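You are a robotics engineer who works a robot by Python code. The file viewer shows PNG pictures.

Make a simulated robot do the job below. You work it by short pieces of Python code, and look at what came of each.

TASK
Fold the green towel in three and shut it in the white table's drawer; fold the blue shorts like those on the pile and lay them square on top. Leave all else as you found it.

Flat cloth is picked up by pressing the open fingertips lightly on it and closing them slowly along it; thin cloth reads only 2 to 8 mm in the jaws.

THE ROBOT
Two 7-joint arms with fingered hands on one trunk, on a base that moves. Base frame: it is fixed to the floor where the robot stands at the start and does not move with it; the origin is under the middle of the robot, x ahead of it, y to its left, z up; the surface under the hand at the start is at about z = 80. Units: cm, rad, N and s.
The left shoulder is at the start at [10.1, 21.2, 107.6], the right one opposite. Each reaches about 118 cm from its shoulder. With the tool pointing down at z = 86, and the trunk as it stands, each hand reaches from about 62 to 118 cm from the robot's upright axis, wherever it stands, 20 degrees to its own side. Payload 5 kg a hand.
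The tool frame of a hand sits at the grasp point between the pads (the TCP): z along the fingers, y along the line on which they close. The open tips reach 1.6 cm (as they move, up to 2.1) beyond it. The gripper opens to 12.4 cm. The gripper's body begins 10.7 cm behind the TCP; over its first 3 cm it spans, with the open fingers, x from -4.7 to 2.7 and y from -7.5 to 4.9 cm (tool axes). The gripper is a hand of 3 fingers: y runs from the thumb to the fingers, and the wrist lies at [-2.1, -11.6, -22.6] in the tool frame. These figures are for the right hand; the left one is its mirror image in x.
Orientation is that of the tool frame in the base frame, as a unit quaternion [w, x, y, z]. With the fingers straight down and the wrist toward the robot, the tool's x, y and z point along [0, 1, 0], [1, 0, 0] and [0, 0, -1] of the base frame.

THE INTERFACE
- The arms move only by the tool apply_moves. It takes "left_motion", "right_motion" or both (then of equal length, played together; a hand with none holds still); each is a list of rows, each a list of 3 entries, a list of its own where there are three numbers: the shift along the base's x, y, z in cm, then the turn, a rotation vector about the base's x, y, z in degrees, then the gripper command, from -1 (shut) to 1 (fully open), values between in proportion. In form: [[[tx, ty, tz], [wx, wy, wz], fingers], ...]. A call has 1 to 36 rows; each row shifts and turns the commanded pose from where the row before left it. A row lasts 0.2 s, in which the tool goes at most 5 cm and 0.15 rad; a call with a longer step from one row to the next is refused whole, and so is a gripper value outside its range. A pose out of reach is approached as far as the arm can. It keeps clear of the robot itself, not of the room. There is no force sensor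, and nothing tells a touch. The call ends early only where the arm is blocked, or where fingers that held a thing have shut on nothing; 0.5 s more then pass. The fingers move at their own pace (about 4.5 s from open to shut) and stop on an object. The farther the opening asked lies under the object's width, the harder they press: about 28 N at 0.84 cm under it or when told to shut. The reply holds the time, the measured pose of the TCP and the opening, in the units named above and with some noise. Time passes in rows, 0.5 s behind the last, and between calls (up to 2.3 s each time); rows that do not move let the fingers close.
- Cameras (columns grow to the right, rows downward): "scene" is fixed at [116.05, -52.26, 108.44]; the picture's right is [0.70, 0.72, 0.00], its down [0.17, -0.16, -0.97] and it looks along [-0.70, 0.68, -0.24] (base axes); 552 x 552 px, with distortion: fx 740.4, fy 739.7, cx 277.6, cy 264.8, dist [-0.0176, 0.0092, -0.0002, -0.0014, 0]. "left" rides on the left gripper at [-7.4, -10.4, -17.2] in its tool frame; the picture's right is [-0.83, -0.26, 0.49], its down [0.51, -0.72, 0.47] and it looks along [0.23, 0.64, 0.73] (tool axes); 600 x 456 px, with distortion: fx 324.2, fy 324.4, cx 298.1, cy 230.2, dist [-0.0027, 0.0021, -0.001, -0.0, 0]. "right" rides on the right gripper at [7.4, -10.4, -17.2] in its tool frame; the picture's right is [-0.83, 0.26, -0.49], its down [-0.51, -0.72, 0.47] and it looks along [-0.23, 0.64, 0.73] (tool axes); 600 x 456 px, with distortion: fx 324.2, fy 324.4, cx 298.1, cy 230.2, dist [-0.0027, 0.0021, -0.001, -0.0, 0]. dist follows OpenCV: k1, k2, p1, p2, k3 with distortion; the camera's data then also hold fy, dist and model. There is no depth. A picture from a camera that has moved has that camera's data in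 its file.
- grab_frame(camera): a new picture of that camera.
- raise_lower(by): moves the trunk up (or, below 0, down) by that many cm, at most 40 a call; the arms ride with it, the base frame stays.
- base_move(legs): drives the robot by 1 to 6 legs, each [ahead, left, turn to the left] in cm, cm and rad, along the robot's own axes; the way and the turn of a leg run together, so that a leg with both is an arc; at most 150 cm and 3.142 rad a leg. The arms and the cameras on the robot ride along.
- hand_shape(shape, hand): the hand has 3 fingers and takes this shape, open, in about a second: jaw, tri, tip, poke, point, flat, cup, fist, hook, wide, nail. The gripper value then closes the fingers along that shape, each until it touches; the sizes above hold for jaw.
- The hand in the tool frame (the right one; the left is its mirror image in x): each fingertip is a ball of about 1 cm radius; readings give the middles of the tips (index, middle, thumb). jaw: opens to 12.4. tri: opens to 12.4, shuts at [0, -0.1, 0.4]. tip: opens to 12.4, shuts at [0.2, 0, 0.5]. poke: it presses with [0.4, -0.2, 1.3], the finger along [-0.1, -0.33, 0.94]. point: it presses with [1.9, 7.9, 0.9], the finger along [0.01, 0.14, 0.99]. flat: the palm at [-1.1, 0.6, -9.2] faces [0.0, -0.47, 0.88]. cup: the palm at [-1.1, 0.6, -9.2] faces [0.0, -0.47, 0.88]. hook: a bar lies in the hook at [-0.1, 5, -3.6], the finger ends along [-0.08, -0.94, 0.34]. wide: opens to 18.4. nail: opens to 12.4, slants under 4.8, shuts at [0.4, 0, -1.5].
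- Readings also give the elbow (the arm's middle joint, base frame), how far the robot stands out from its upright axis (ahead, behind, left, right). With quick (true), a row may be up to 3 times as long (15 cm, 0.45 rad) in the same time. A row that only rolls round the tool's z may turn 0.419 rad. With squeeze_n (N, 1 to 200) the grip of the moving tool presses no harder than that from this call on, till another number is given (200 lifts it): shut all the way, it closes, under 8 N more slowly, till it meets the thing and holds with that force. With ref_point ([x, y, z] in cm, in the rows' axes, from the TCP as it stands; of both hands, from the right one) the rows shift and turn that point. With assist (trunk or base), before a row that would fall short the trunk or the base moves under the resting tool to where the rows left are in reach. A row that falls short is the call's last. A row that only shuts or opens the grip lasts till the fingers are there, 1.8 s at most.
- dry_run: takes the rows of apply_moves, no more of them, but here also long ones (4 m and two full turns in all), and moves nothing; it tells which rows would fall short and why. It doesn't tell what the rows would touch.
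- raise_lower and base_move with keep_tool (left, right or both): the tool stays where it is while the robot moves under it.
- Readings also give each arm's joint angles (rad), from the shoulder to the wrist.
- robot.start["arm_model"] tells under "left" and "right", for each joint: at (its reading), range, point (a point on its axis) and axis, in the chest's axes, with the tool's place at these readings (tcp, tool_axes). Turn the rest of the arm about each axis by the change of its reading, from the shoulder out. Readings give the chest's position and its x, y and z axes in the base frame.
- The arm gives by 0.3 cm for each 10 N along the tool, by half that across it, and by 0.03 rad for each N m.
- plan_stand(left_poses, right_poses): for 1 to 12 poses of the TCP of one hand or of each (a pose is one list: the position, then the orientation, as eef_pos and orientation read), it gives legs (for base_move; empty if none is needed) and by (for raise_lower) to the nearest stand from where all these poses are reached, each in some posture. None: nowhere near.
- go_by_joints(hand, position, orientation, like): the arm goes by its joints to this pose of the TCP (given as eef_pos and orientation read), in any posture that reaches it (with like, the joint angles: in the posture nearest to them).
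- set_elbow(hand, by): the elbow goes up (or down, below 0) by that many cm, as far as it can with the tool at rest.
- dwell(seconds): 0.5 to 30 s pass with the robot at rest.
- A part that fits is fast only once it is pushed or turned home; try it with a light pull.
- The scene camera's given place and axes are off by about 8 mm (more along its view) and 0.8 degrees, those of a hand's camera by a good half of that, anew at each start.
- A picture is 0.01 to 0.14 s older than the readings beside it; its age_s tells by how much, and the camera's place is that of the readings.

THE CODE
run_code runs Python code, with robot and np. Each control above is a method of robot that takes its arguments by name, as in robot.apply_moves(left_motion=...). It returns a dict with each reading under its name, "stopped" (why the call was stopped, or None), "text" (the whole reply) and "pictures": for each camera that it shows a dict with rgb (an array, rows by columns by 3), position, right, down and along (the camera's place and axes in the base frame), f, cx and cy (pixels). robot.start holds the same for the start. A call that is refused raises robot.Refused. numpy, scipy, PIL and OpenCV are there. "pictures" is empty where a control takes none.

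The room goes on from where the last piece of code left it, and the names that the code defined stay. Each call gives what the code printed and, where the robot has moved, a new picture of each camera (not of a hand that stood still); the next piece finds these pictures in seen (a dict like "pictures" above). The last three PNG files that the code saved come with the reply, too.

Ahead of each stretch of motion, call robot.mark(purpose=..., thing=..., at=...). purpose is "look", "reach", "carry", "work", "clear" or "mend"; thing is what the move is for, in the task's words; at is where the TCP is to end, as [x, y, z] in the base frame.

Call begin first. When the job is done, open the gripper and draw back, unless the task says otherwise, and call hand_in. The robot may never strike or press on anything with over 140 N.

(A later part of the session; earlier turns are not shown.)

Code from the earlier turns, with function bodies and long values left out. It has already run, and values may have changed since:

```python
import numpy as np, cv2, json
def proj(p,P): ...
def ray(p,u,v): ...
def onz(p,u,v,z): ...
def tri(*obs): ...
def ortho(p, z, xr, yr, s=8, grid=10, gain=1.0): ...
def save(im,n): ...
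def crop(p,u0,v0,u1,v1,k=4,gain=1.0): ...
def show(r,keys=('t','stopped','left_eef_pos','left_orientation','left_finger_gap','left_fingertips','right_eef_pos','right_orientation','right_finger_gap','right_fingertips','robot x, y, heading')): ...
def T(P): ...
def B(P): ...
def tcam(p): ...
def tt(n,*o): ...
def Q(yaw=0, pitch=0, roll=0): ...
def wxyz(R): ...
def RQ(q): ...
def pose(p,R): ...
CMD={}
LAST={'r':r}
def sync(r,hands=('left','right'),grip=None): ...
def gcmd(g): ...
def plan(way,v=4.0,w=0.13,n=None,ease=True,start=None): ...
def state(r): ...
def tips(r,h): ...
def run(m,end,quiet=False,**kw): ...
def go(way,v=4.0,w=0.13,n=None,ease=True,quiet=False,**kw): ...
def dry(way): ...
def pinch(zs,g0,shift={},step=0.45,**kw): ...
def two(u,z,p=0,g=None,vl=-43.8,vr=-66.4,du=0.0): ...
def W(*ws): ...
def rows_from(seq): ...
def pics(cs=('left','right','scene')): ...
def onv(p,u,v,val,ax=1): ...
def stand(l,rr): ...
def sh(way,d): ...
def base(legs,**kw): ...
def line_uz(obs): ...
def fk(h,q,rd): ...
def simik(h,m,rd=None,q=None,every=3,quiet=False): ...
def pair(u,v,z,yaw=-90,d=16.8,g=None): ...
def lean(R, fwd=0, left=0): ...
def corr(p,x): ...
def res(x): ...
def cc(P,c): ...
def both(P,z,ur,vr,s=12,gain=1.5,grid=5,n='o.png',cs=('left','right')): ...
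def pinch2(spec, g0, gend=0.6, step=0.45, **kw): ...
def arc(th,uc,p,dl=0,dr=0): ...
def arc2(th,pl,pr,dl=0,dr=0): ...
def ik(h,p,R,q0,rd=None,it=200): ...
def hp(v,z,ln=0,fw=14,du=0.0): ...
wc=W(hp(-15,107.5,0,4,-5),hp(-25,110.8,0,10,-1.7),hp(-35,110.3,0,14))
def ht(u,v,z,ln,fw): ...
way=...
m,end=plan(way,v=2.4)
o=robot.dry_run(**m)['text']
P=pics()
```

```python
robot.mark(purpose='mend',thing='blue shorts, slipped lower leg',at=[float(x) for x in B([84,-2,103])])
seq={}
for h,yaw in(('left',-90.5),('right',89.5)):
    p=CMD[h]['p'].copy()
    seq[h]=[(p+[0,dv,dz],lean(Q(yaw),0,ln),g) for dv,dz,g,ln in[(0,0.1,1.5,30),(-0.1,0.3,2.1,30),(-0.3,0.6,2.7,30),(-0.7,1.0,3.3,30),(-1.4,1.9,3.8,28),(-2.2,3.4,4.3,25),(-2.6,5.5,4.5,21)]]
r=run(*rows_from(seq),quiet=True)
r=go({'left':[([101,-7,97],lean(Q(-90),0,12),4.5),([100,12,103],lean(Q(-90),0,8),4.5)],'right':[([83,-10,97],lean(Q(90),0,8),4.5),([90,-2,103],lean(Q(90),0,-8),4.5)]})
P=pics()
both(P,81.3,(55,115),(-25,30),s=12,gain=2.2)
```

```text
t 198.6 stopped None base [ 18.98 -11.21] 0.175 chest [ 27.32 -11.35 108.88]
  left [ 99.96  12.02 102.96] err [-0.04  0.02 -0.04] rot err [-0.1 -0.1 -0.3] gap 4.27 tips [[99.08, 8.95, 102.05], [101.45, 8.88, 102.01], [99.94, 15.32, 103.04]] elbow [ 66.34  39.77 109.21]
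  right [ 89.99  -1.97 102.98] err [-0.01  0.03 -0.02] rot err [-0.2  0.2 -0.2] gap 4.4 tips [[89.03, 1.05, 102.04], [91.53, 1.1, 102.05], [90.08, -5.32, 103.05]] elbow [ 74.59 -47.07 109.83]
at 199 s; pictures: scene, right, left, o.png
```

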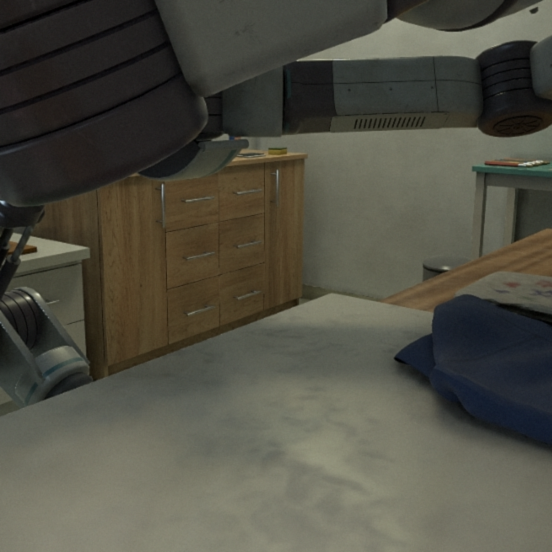

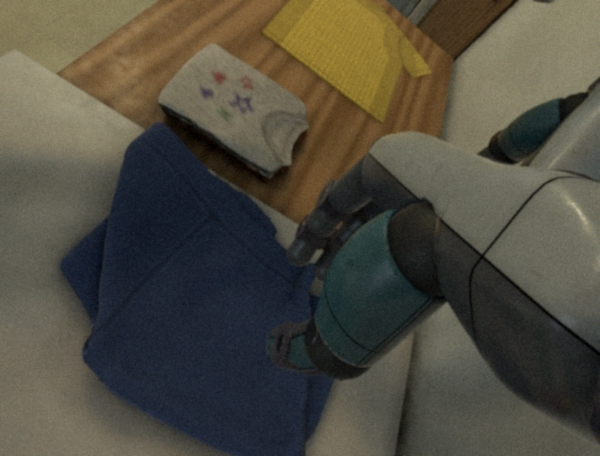

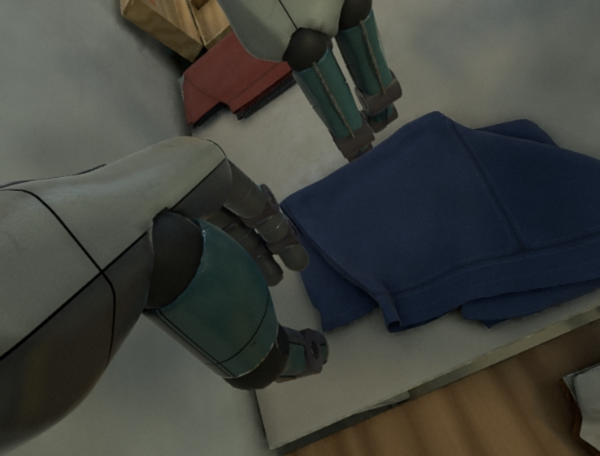

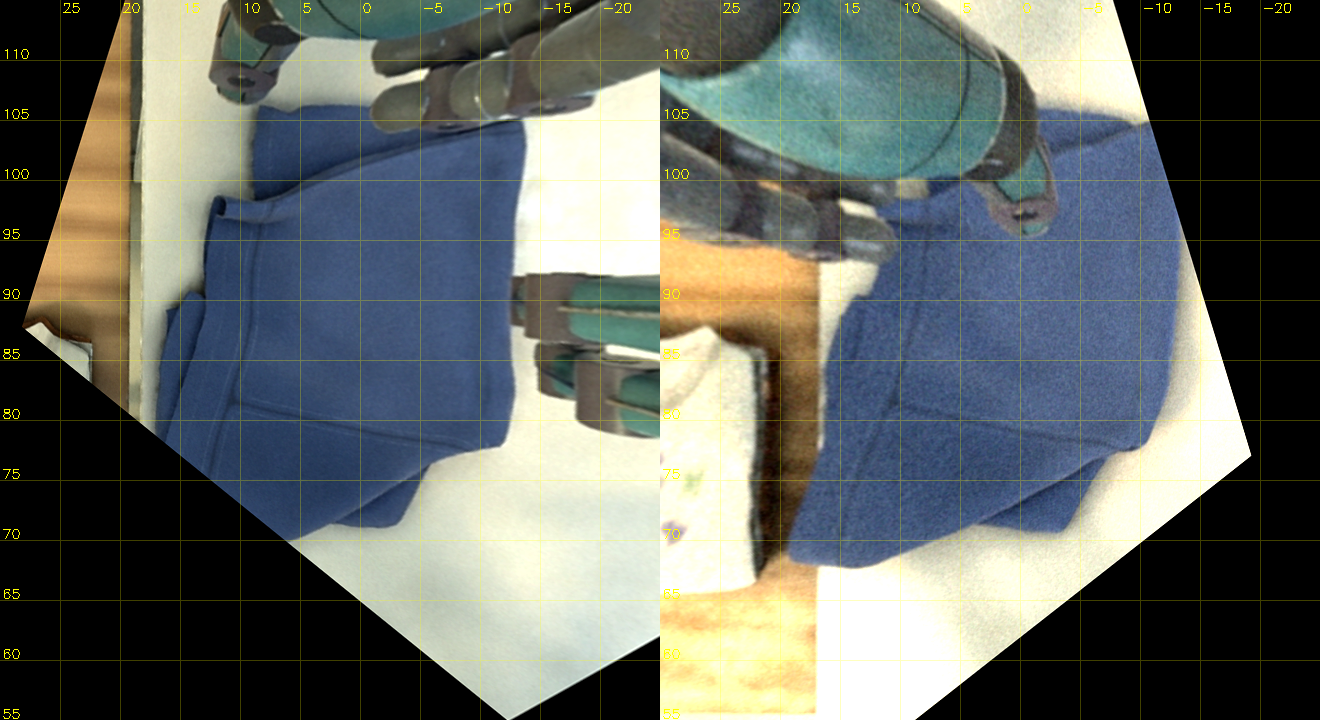

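```python
P=pics()
print(CMD)
from PIL import Image
for k in P: Image.fromarray(P[k]['rgb']).save(f'/tmp/cur_{k}.png')
```

```text
{'left': {'p': array([100.,  12., 103.]), 'R': Rotation.from_matrix(array([[ 9.85407898e-01,  1.68553032e-01, -2.36885838e-02],
                            [ 1.70209499e-01, -9.75817977e-01,  1.37142273e-01],
                            [ 4.85722573e-17, -1.39173101e-01, -9.90268069e-01]])), 'g': 4.5}, 'right': {'p': array([ 90.,  -2., 103.]), 'R': Rotation.from_matrix(array([[-9.85407898e-01, -1.68553032e-01,  2.36885838e-02],
                            [-1.70209499e-01,  9.75817977e-01, -1.37142273e-01],
                            [-1.38777878e-17, -1.39173101e-01, -9.90268069e-01]])), 'g': 4.5}}
at 199 s; pictures: cur_left.png, cur_right.png, cur_scene.png
```

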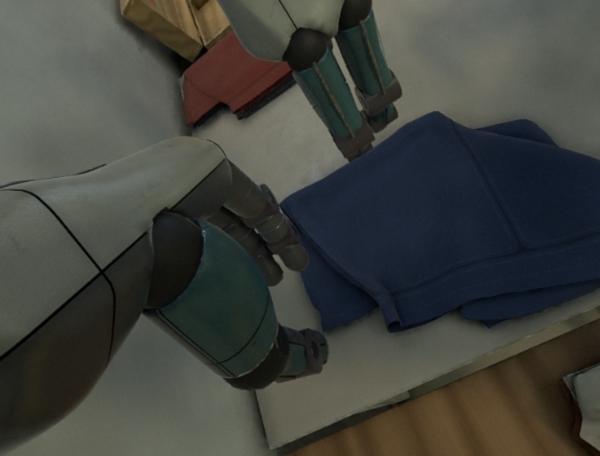

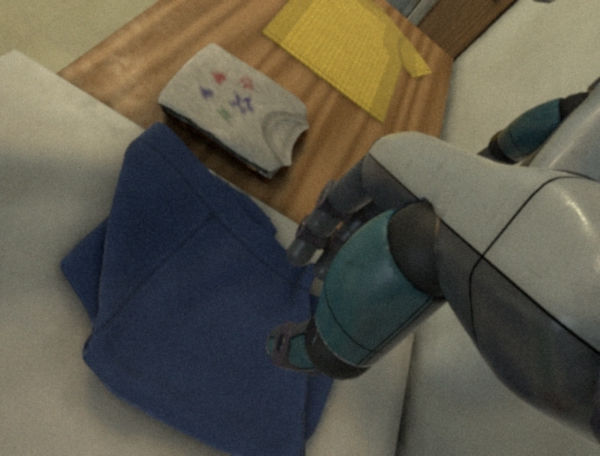

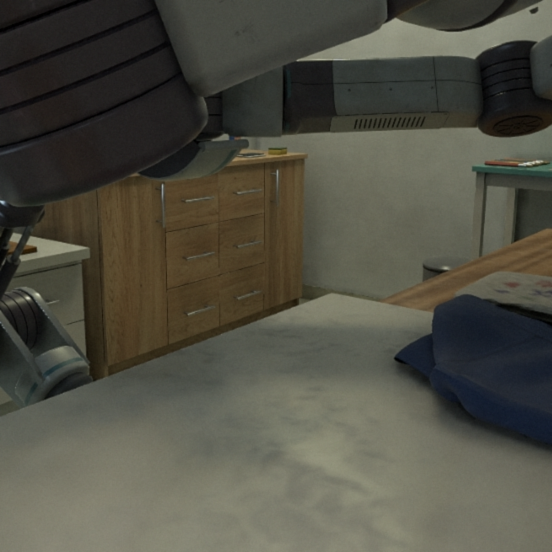

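```python
both(P,81.2,(62,112),(-20,25),s=14,gain=2.0,n='o.png')
save(crop(P['left'],270,90,600,360,k=4,gain=2.2),'c1.png')
save(crop(P['right'],40,100,360,456,k=3,gain=2.2),'c2.png')
```

```text
at 199 s; pictures: o.png, c1.png, c2.png
```

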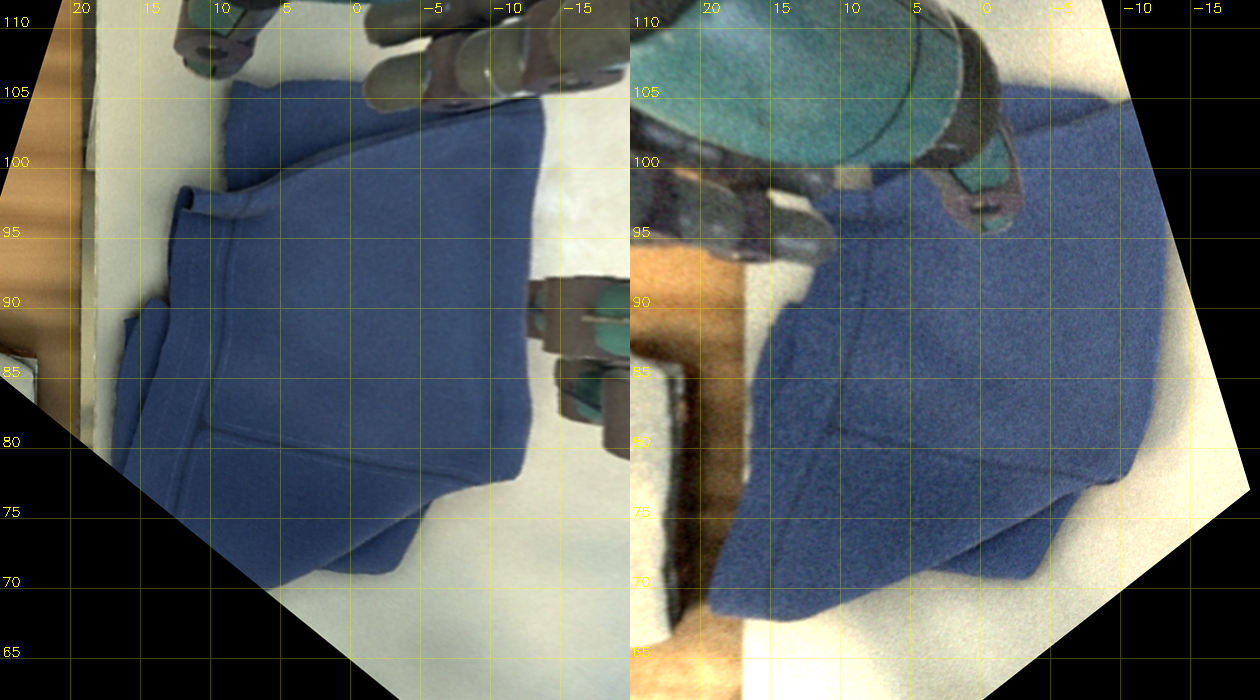

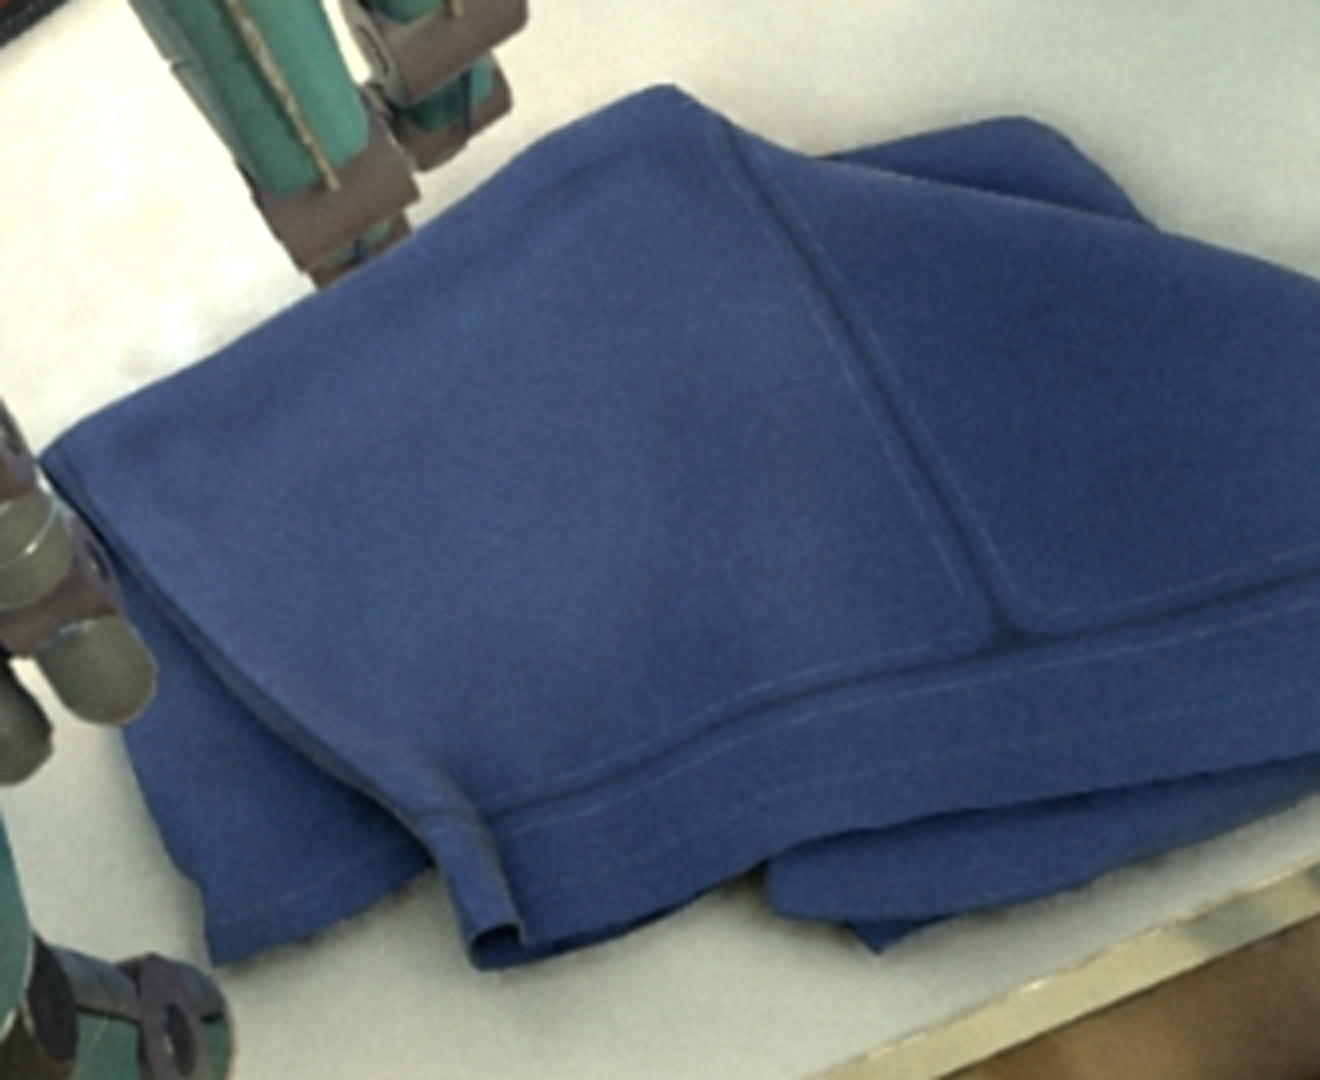

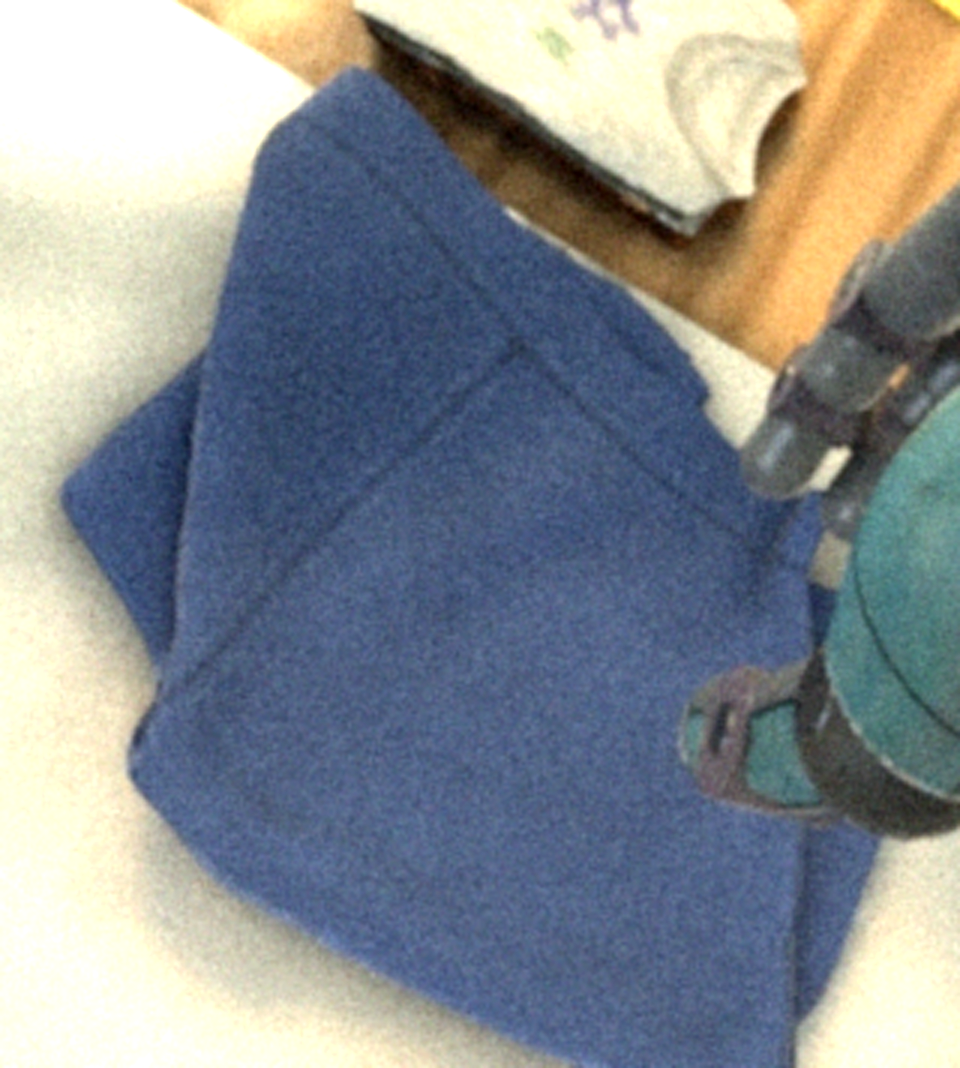

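```python
state(LAST['r'])
print(LAST['r']['text'][:1800])
way={'left':[((89,23,94),Q(-90),5.5)],'right':[((75,3,98),Q(90),5.5)]}
dry(way)
way={'left':[((89,23,94),Q(-90),5.5),((95.7,11,88),None,None),((95.7,11,81.5),None,None)],'right':[((75,3,98),Q(90),5.5),((71,14,88),None,None),((71,15,81.6),None,None)]}
dry(way)
```

```text
t 198.6 stopped None base [ 18.98 -11.21] 0.175 chest [ 27.32 -11.35 108.88]
  left [ 99.96  12.02 102.96] err [-0.04  0.02 -0.04] rot err [-0.1 -0.1 -0.3] gap 4.27 tips [[99.08, 8.95, 102.05], [101.45, 8.88, 102.01], [99.94, 15.32, 103.04]] elbow [ 66.34  39.77 109.21]
  right [ 89.99  -1.97 102.98] err [-0.01  0.03 -0.02] rot err [-0.2  0.2 -0.2] gap 4.4 tips [[89.03, 1.05, 102.04], [91.53, 1.1, 102.05], [90.08, -5.32, 103.05]] elbow [ 74.59 -47.07 109.83]
t: 198.6
left_eef_pos: [96.46, 28.86, 102.96]
left_orientation: [-0.069, 0.994, 0.083, -0.005]
left_finger_gap: 4.27
left_shape: jaw
left_fingertips: [[-0.87, 3.17, 0.48], [1.5, 3.24, 0.51], [-0.04, -3.28, 0.38]]
left_joint angles: [2.211, 0.744, -1.14, 1.349, 1.892, -1.682, -0.878]
left_elbow: [58.6, 50.48, 109.21]
right_eef_pos: [89.01, 13.38, 102.98]
right_orientation: [0.004, -0.084, 0.994, -0.071]
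right_finger_gap: 4.4
right_shape: jaw
right_fingertips: [[0.96, 3.12, 0.51], [-1.54, 3.17, 0.48], [-0.1, -3.33, 0.41]]
right_joint angles: [2.225, 0.379, -1.18, 1.585, 1.765, -1.492, -0.326]
right_elbow: [81.51, -33.69, 109.83]
left joints allow a turn about the tool's z of: [1.745, -2.443]
right joints allow a turn about the tool's z of: [3.665, -2.269]
trunk travel left (down, up): [-26.5, 29.9]
robot x, y, heading: [20.61, -7.82, 0.175]
stands out: [89.0, 30.0, 60.0, 45.0]
chest position: [28.85, -6.53, 108.88]
chest axes: [[0.7908, 0.1365, -0.5967], [-0.17, 0.9854, 0.0002], [0.588, 0.1013, 0.8025]]
every row is in reach
left fingertips at the last pose, as now bent (base frame): [[83.5, 34.6, 93.5], [85.8, 34.9, 93.5], [83.2, 41.1, 93.6]]
right fingertips at the last pose, as now bent (base frame): [[72.0, 18.7, 97.5], [74.3, 19.1, 97.5], [74.1, 12.4, 97.6]]
every row is in reach
left fingertips at the last pose, as now bent (base frame): [[92.1, 23.9, 81.0], [94.4, 24.3, 81.0], [91.8, 30.4, 81.1]]
right fingertips at the last pose, as now bent (base frame): [[66.0, 29.9, 81.1], [68.4, 30.3, 81.1], [68.1, 23.5, 81.2]]
at 199 s; pictures: scene
```

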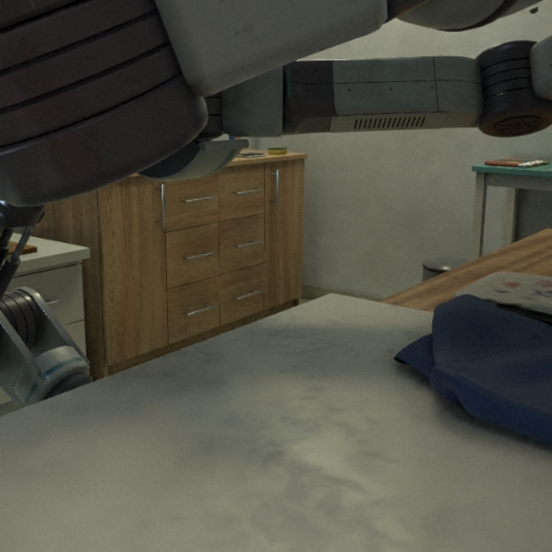

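```python
robot.mark(purpose='mend',thing='blue shorts',at=[float(x) for x in B(np.array([90,23,93.]))])
r=go({'left':[((90,23,93),Q(-90),5.5)],'right':[((75,4,97),Q(90),5.5)]})
P=pics()
both(P,81.2,(60,110),(-15,28),s=14,gain=2.0,n='o.png')
save(crop(P['left'],280,60,600,380,k=4,gain=2.2),'c1.png')
```

```text
t 200.4 stopped None base [ 18.98 -11.21] 0.175 chest [ 27.37 -11.39 108.73]
  left [89.93 23.05 92.98] err [-0.07  0.05 -0.02] rot err [ 0.1 -0.2 -0.2] gap 5.29 tips [[89.09, 19.32, 92.44], [91.5, 19.38, 92.51], [90.06, 26.9, 92.55]] elbow [ 52.89  51.22 103.2 ]
  right [74.99  4.03 96.96] err [-0.01  0.03 -0.04] rot err [-0.  -0.2 -0. ] gap 5.46 tips [[74.12, 7.75, 96.47], [76.5, 7.75, 96.45], [75.0, 0.24, 96.56]] elbow [ 73.79 -49.2  104.81]
at 200 s; pictures: scene, right, left, o.png, c1.png
```

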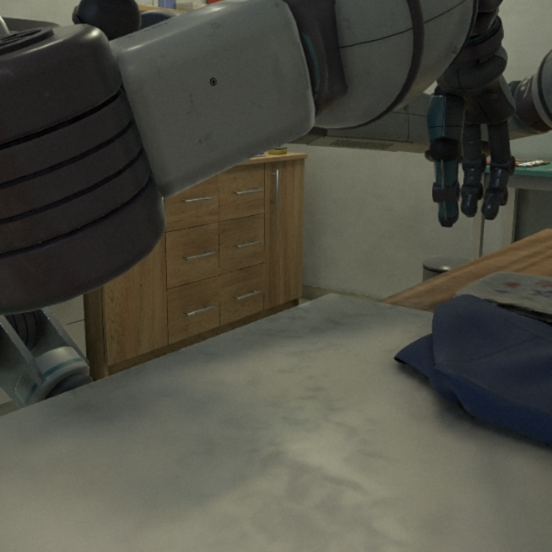

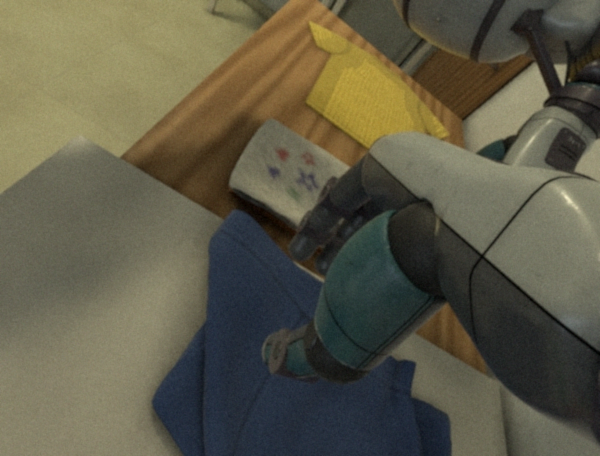

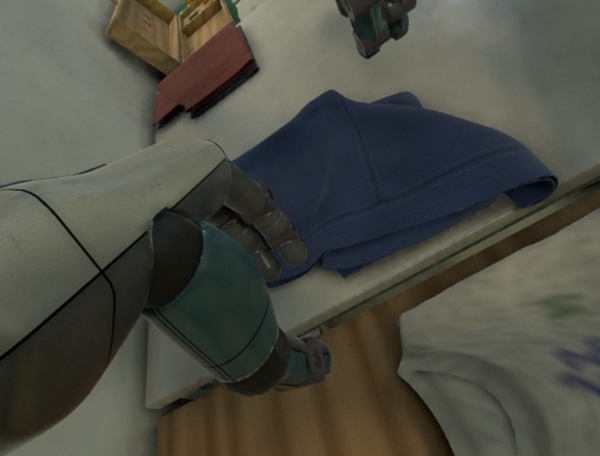

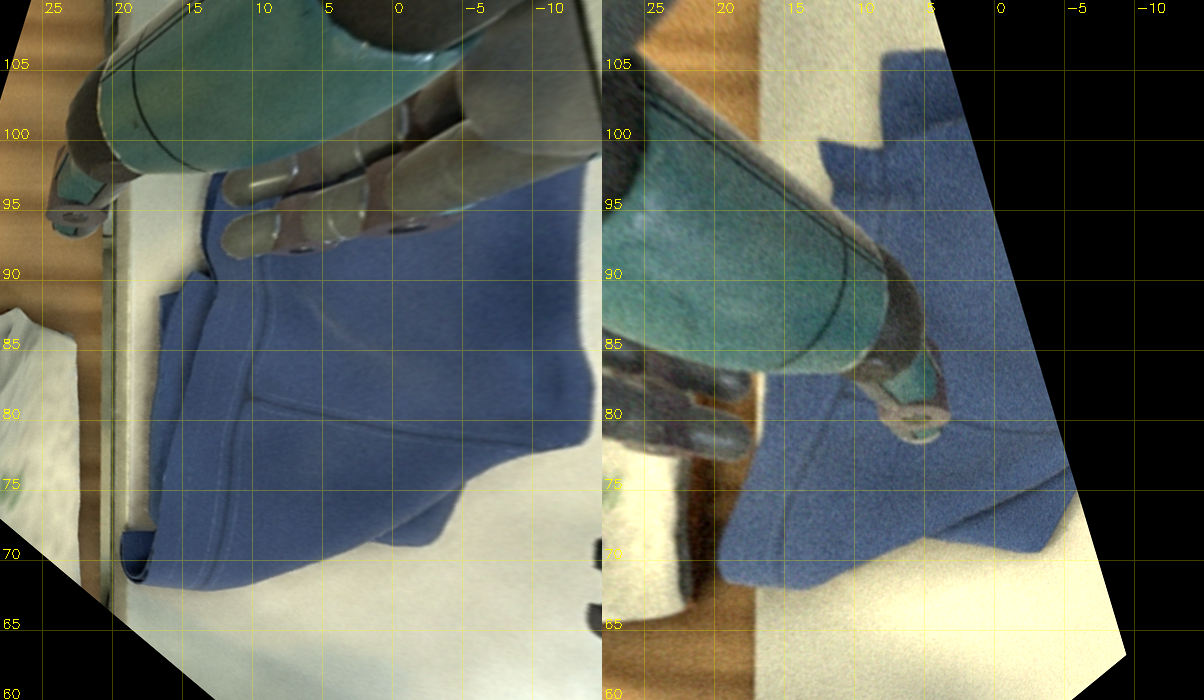

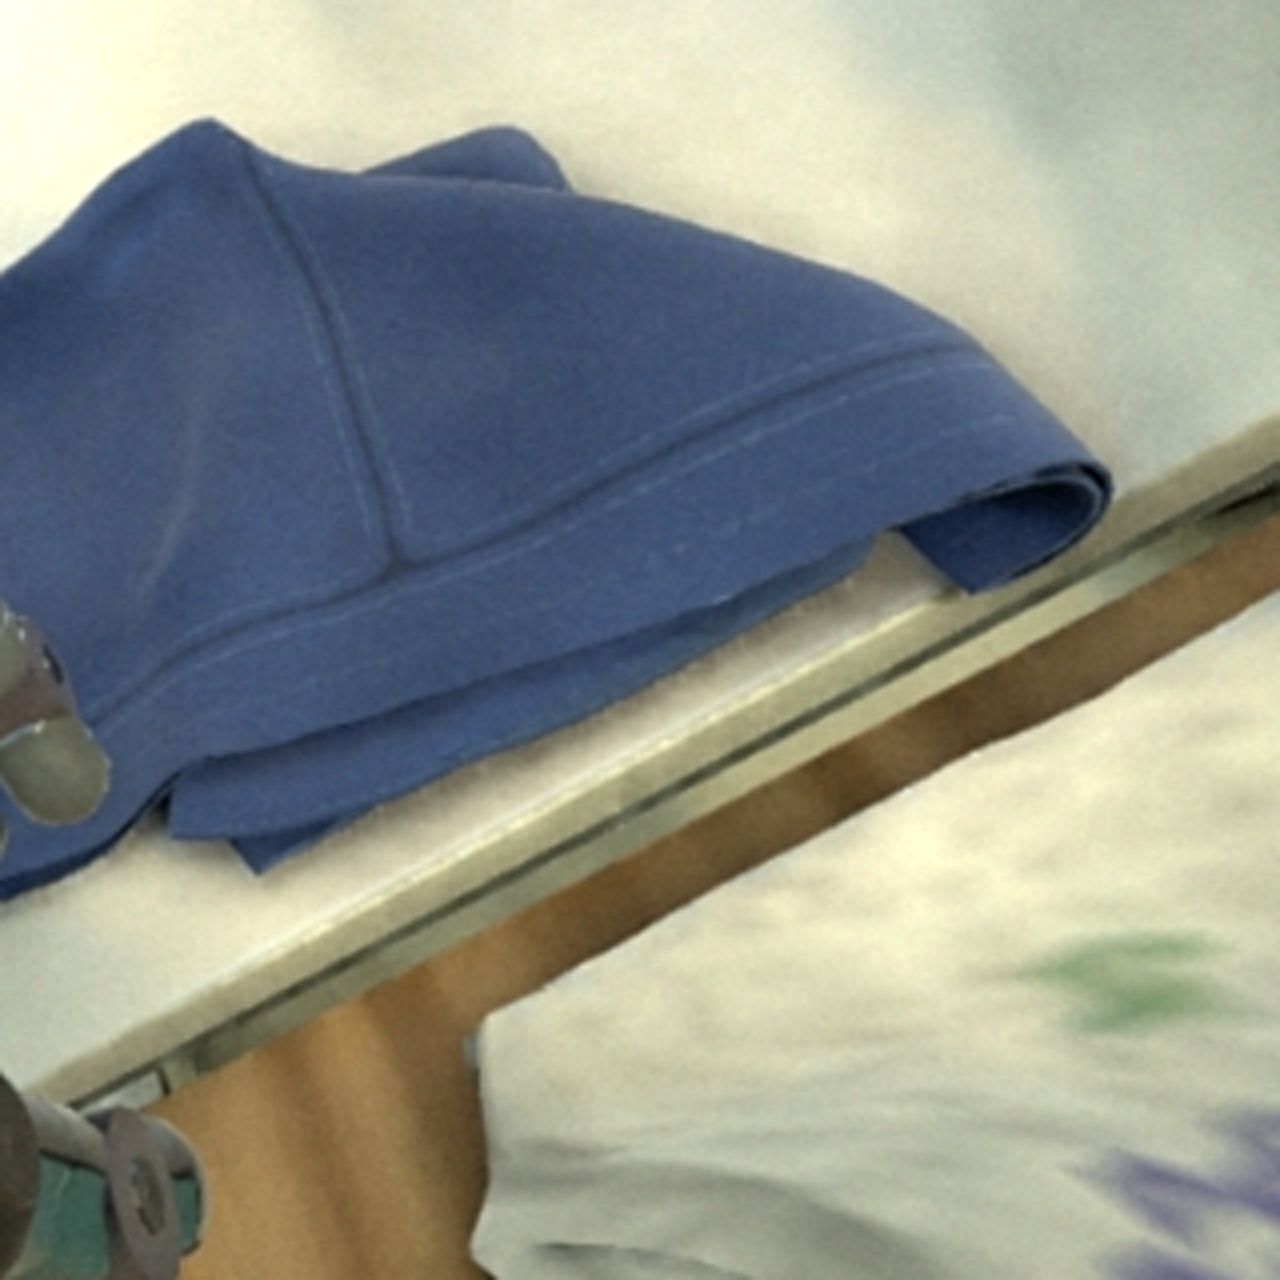

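```python
rd=LAST['r']
for h in('left','right'):
    p,R,pts,axs=fk(h,np.array(rd[h+'_joint angles']),rd); print(h,p,pts.round(1))
    print([j['range'] for j in robot.start['arm_model'][h]['joints']] if 'joints' in robot.start['arm_model'][h] else robot.start['arm_model'][h].keys())
L=cc(P,'left');Rr=cc(P,'right')
def px(u,v,k=4,o=(280,60)): return (o[0]+u/k,o[1]+v/k)
for nm,q in dict(corner=px(972,593),loop=px(1112,487),hemnear=px(880,545),hemfar=px(170,835),lowcorner=px(260,875),topedge=px(920,515),seam=px(395,565)).items():
    print(nm,[onz(L,*q,z).round(1).tolist() for z in (80.2,81.2,82.2,83.2)])
save(crop(P['right'],140,180,460,456,k=4,gain=2.2),'c2.png')
```

```text
left [89.93987849 23.02946902 93.01343601] [[ 29.    1.4 107.5]
 [ 29.    9.8 107.5]
 [ 35.2  22.6 105.9]
 [ 52.9  51.2 103.2]
 [ 66.6  48.  107. ]
 [ 92.   34.6 115.6]
 [ 92.   31.3 111.2]]
dict_keys(['at', 'range', 'point', 'axis', 'slides', 'tcp', 'tool_axes'])
right [75.08528908  3.95128584 96.91337919] [[ 29.  -24.2 107.5]
 [ 29.  -32.6 107.5]
 [ 42.  -38.5 106.4]
 [ 73.8 -49.3 104.8]
 [ 77.3 -36.  109.6]
 [ 77.1  -7.6 119.5]
 [ 77.1  -4.3 115.1]]
dict_keys(['at', 'range', 'point', 'axis', 'slides', 'tcp', 'tool_axes'])
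corner [[71.6, 18.8, 80.2], [72.0, 19.3, 81.2], [72.4, 19.8, 82.2], [72.7, 20.3, 83.2]]
loop [[68.0, 18.2, 80.2], [68.5, 18.7, 81.2], [69.0, 19.2, 82.2], [69.5, 19.7, 83.2]]
hemnear [[72.2, 16.6, 80.2], [72.6, 17.2, 81.2], [72.9, 17.8, 82.2], [73.3, 18.3, 83.2]]
hemfar [[90.9, 13.6, 80.2], [90.6, 14.3, 81.2], [90.3, 14.9, 82.2], [90.1, 15.6, 83.2]]
lowcorner [[89.0, 16.2, 80.2], [88.8, 16.7, 81.2], [88.6, 17.3, 82.2], [88.4, 17.9, 83.2]]
topedge [[71.1, 16.5, 80.2], [71.5, 17.0, 81.2], [71.9, 17.6, 82.2], [72.3, 18.2, 83.2]]
seam [[81.7, 9.6, 80.2], [81.7, 10.4, 81.2], [81.8, 11.2, 82.2], [81.8, 11.9, 83.2]]
at 200 s; pictures: c2.png
```

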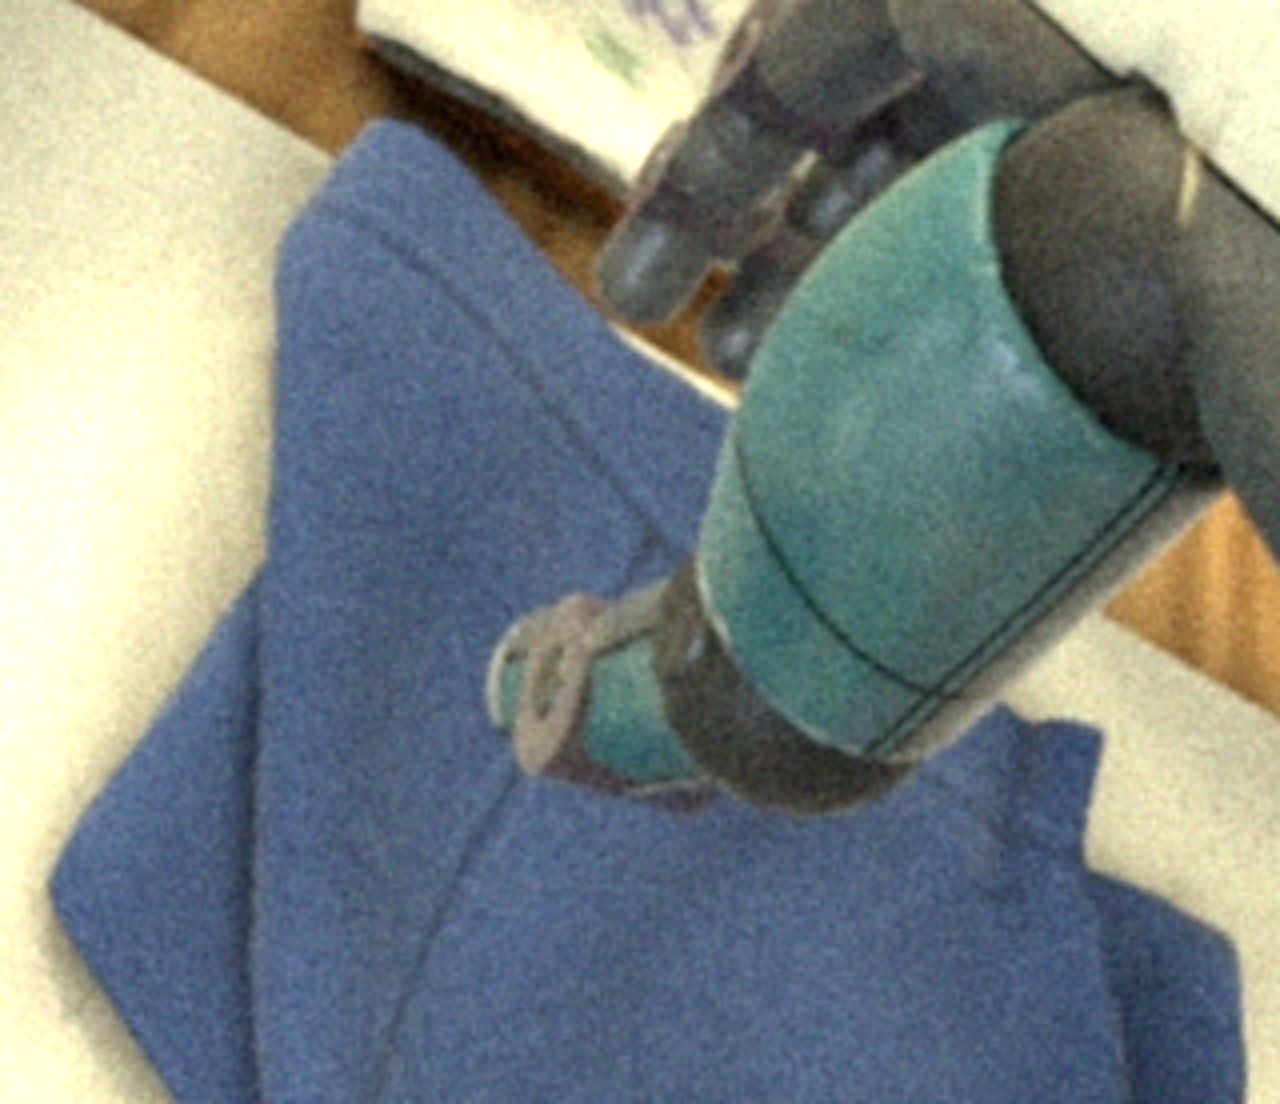

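```python
robot.mark(purpose='mend',thing='blue shorts',at=[float(x) for x in B(np.array([95.3,10.6,81.5]))])
r=base([[-10,0,0]],keep_tool='both')
r=go({'left':[((94.6,13,86),Q(-90),5.0),((95.3,10.6,83.2),None,None)],'right':[((72,8,94),Q(90),5.0),((70.5,10,92),None,None)]})
P=pics()
both(P,80.6,(60,110),(-10,25),s=16,gain=2.0,n='o.png')
```

```text
t 203.2 stopped None base [  8.61 -11.46] 0.172 chest [ 17.39 -11.35 108.83]
  left [90.08 23.04 92.91] err [0. 0. 0.] rot err [0. 0. 0.] gap 5.29 tips [[89.24, 19.32, 92.37], [91.65, 19.37, 92.43], [90.21, 26.89, 92.48]] elbow [ 50.94  45.3  103.4 ]
  right [75.08  4.04 96.95] err [0. 0. 0.] rot err [0. 0. 0.] gap 5.46 tips [[74.21, 7.75, 96.46], [76.59, 7.76, 96.44], [75.09, 0.25, 96.55]] elbow [ 64.5  -47.26 104.6 ]
t 204.8 stopped None base [  8.59 -11.47] 0.172 chest [ 17.35 -11.33 108.88]
  left [95.29 10.57 83.25] err [-0.01 -0.03  0.05] rot err [ 0.3 -0.  -0.2] gap 5.03 tips [[94.56, 7.06, 82.73], [96.88, 7.08, 82.78], [95.28, 14.15, 82.86]] elbow [56.74 38.21 99.31]
  right [70.41  9.97 91.98] err [-0.09 -0.03 -0.02] rot err [-0.1 -0.2 -0. ] gap 4.91 tips [[69.52, 13.4, 91.45], [71.96, 13.45, 91.47], [70.38, 6.35, 91.72]] elbow [ 65.33 -43.57 102.41]
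at 205 s; pictures: scene, right, left, o.png
```

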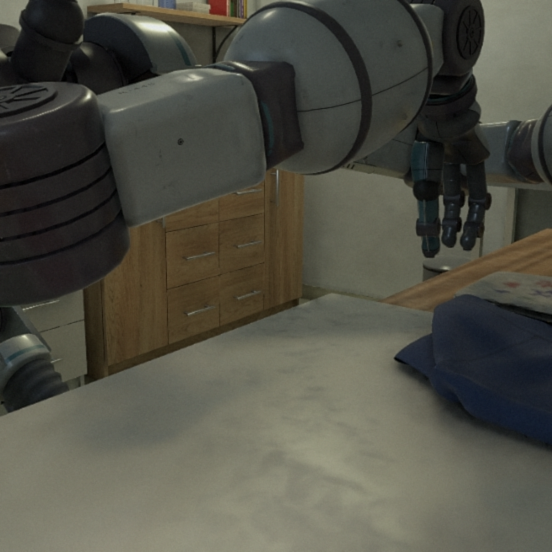

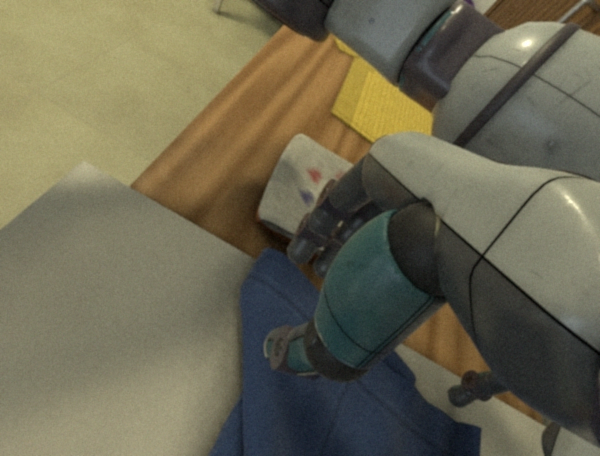

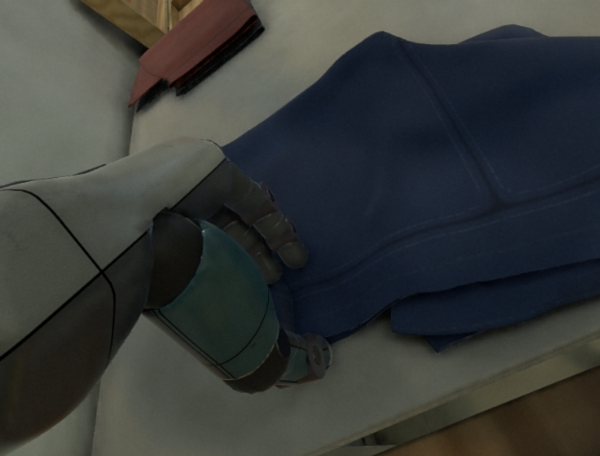

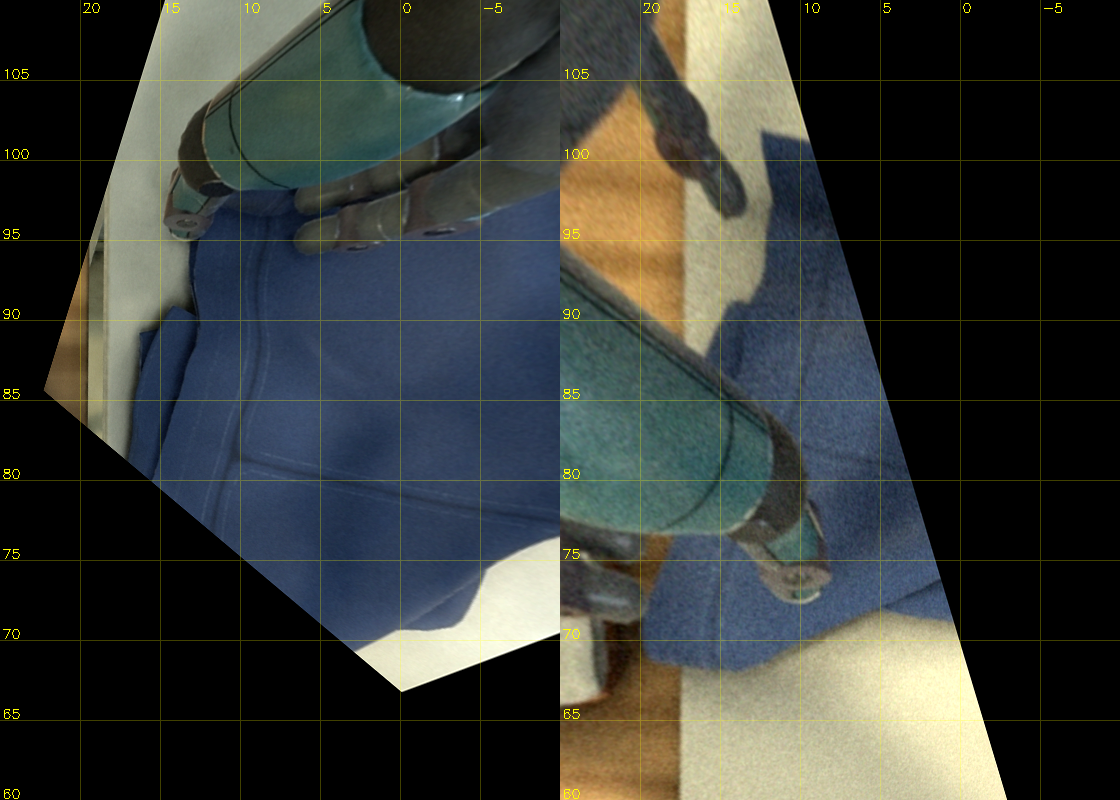

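```python
r=go({'left':[((95.3,10.6,81.45),None,None)]},v=1.0,n=3,quiet=True)
state(r)
r=pinch2({'left':(81.4,+1)},5.0)
p=CMD['left']['p']
r=go({'left':[((p[0]+0.6,p[1]-0.8,84.6),None,None)]},v=1.2,n=4)
P=pics()
save(crop(P['left'],200,180,500,420,k=4,gain=2.5),'c1.png')
save(crop(P['right'],330,300,600,456,k=4,gain=2.2),'c2.png')
```

```text
t 205.8 stopped None base [  8.59 -11.47] 0.172 chest [ 17.27 -11.35 108.9 ]
  left [95.26 10.53 81.85] err [-0.04 -0.07  0.4 ] rot err [-0.1 -0.3 -0.2] gap 5.02 tips [[94.45, 7.12, 81.38], [96.89, 7.07, 81.39], [95.25, 14.1, 81.43]] elbow [56.52 38.22 98.48]
  right [70.37  9.96 92.03] err [-0.13 -0.04  0.03] rot err [-0.  -0.2 -0. ] gap 4.91 tips [[69.48, 13.39, 91.51], [71.92, 13.44, 91.52], [70.34, 6.34, 91.76]] elbow [ 65.34 -43.56 102.31]
t 208.5 stopped None base [  8.59 -11.47] 0.172 chest [ 17.26 -11.33 108.89]
  left [95.22  8.49 81.7 ] err [-0.08  0.09  0.3 ] rot err [ 0.2 -0.1 -0.2] gap 0.66 tips [[94.42, 7.34, 81.36], [96.72, 7.79, 81.6], [95.25, 8.5, 81.72]] elbow [57.11 37.32 98.2 ]
  right [70.39 10.01 92.08] err [-0.11  0.01  0.08] rot err [-0.  -0.2 -0. ] gap 4.91 tips [[69.5, 13.45, 91.56], [71.94, 13.49, 91.57], [70.36, 6.39, 91.81]] elbow [ 65.34 -43.56 102.41]
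t 209.8 stopped None base [  8.59 -11.47] 0.172 chest [ 17.33 -11.34 108.82]
  left [95.82  7.67 84.62] err [-0.08  0.07  0.02] rot err [ 0.2 -0.1 -0.2] gap 0.46 tips [[94.88, 6.61, 84.24], [97.47, 7.04, 84.51], [95.85, 7.73, 84.65]] elbow [57.99 36.64 99.8 ]
  right [70.45  9.99 92.07] err [-0.05 -0.01  0.07] rot err [-0.  -0.2 -0. ] gap 4.91 tips [[69.55, 13.43, 91.55], [71.99, 13.47, 91.56], [70.42, 6.37, 91.8]] elbow [ 65.34 -43.56 102.41]
at 210 s; pictures: scene, left, c1.png, c2.png
```

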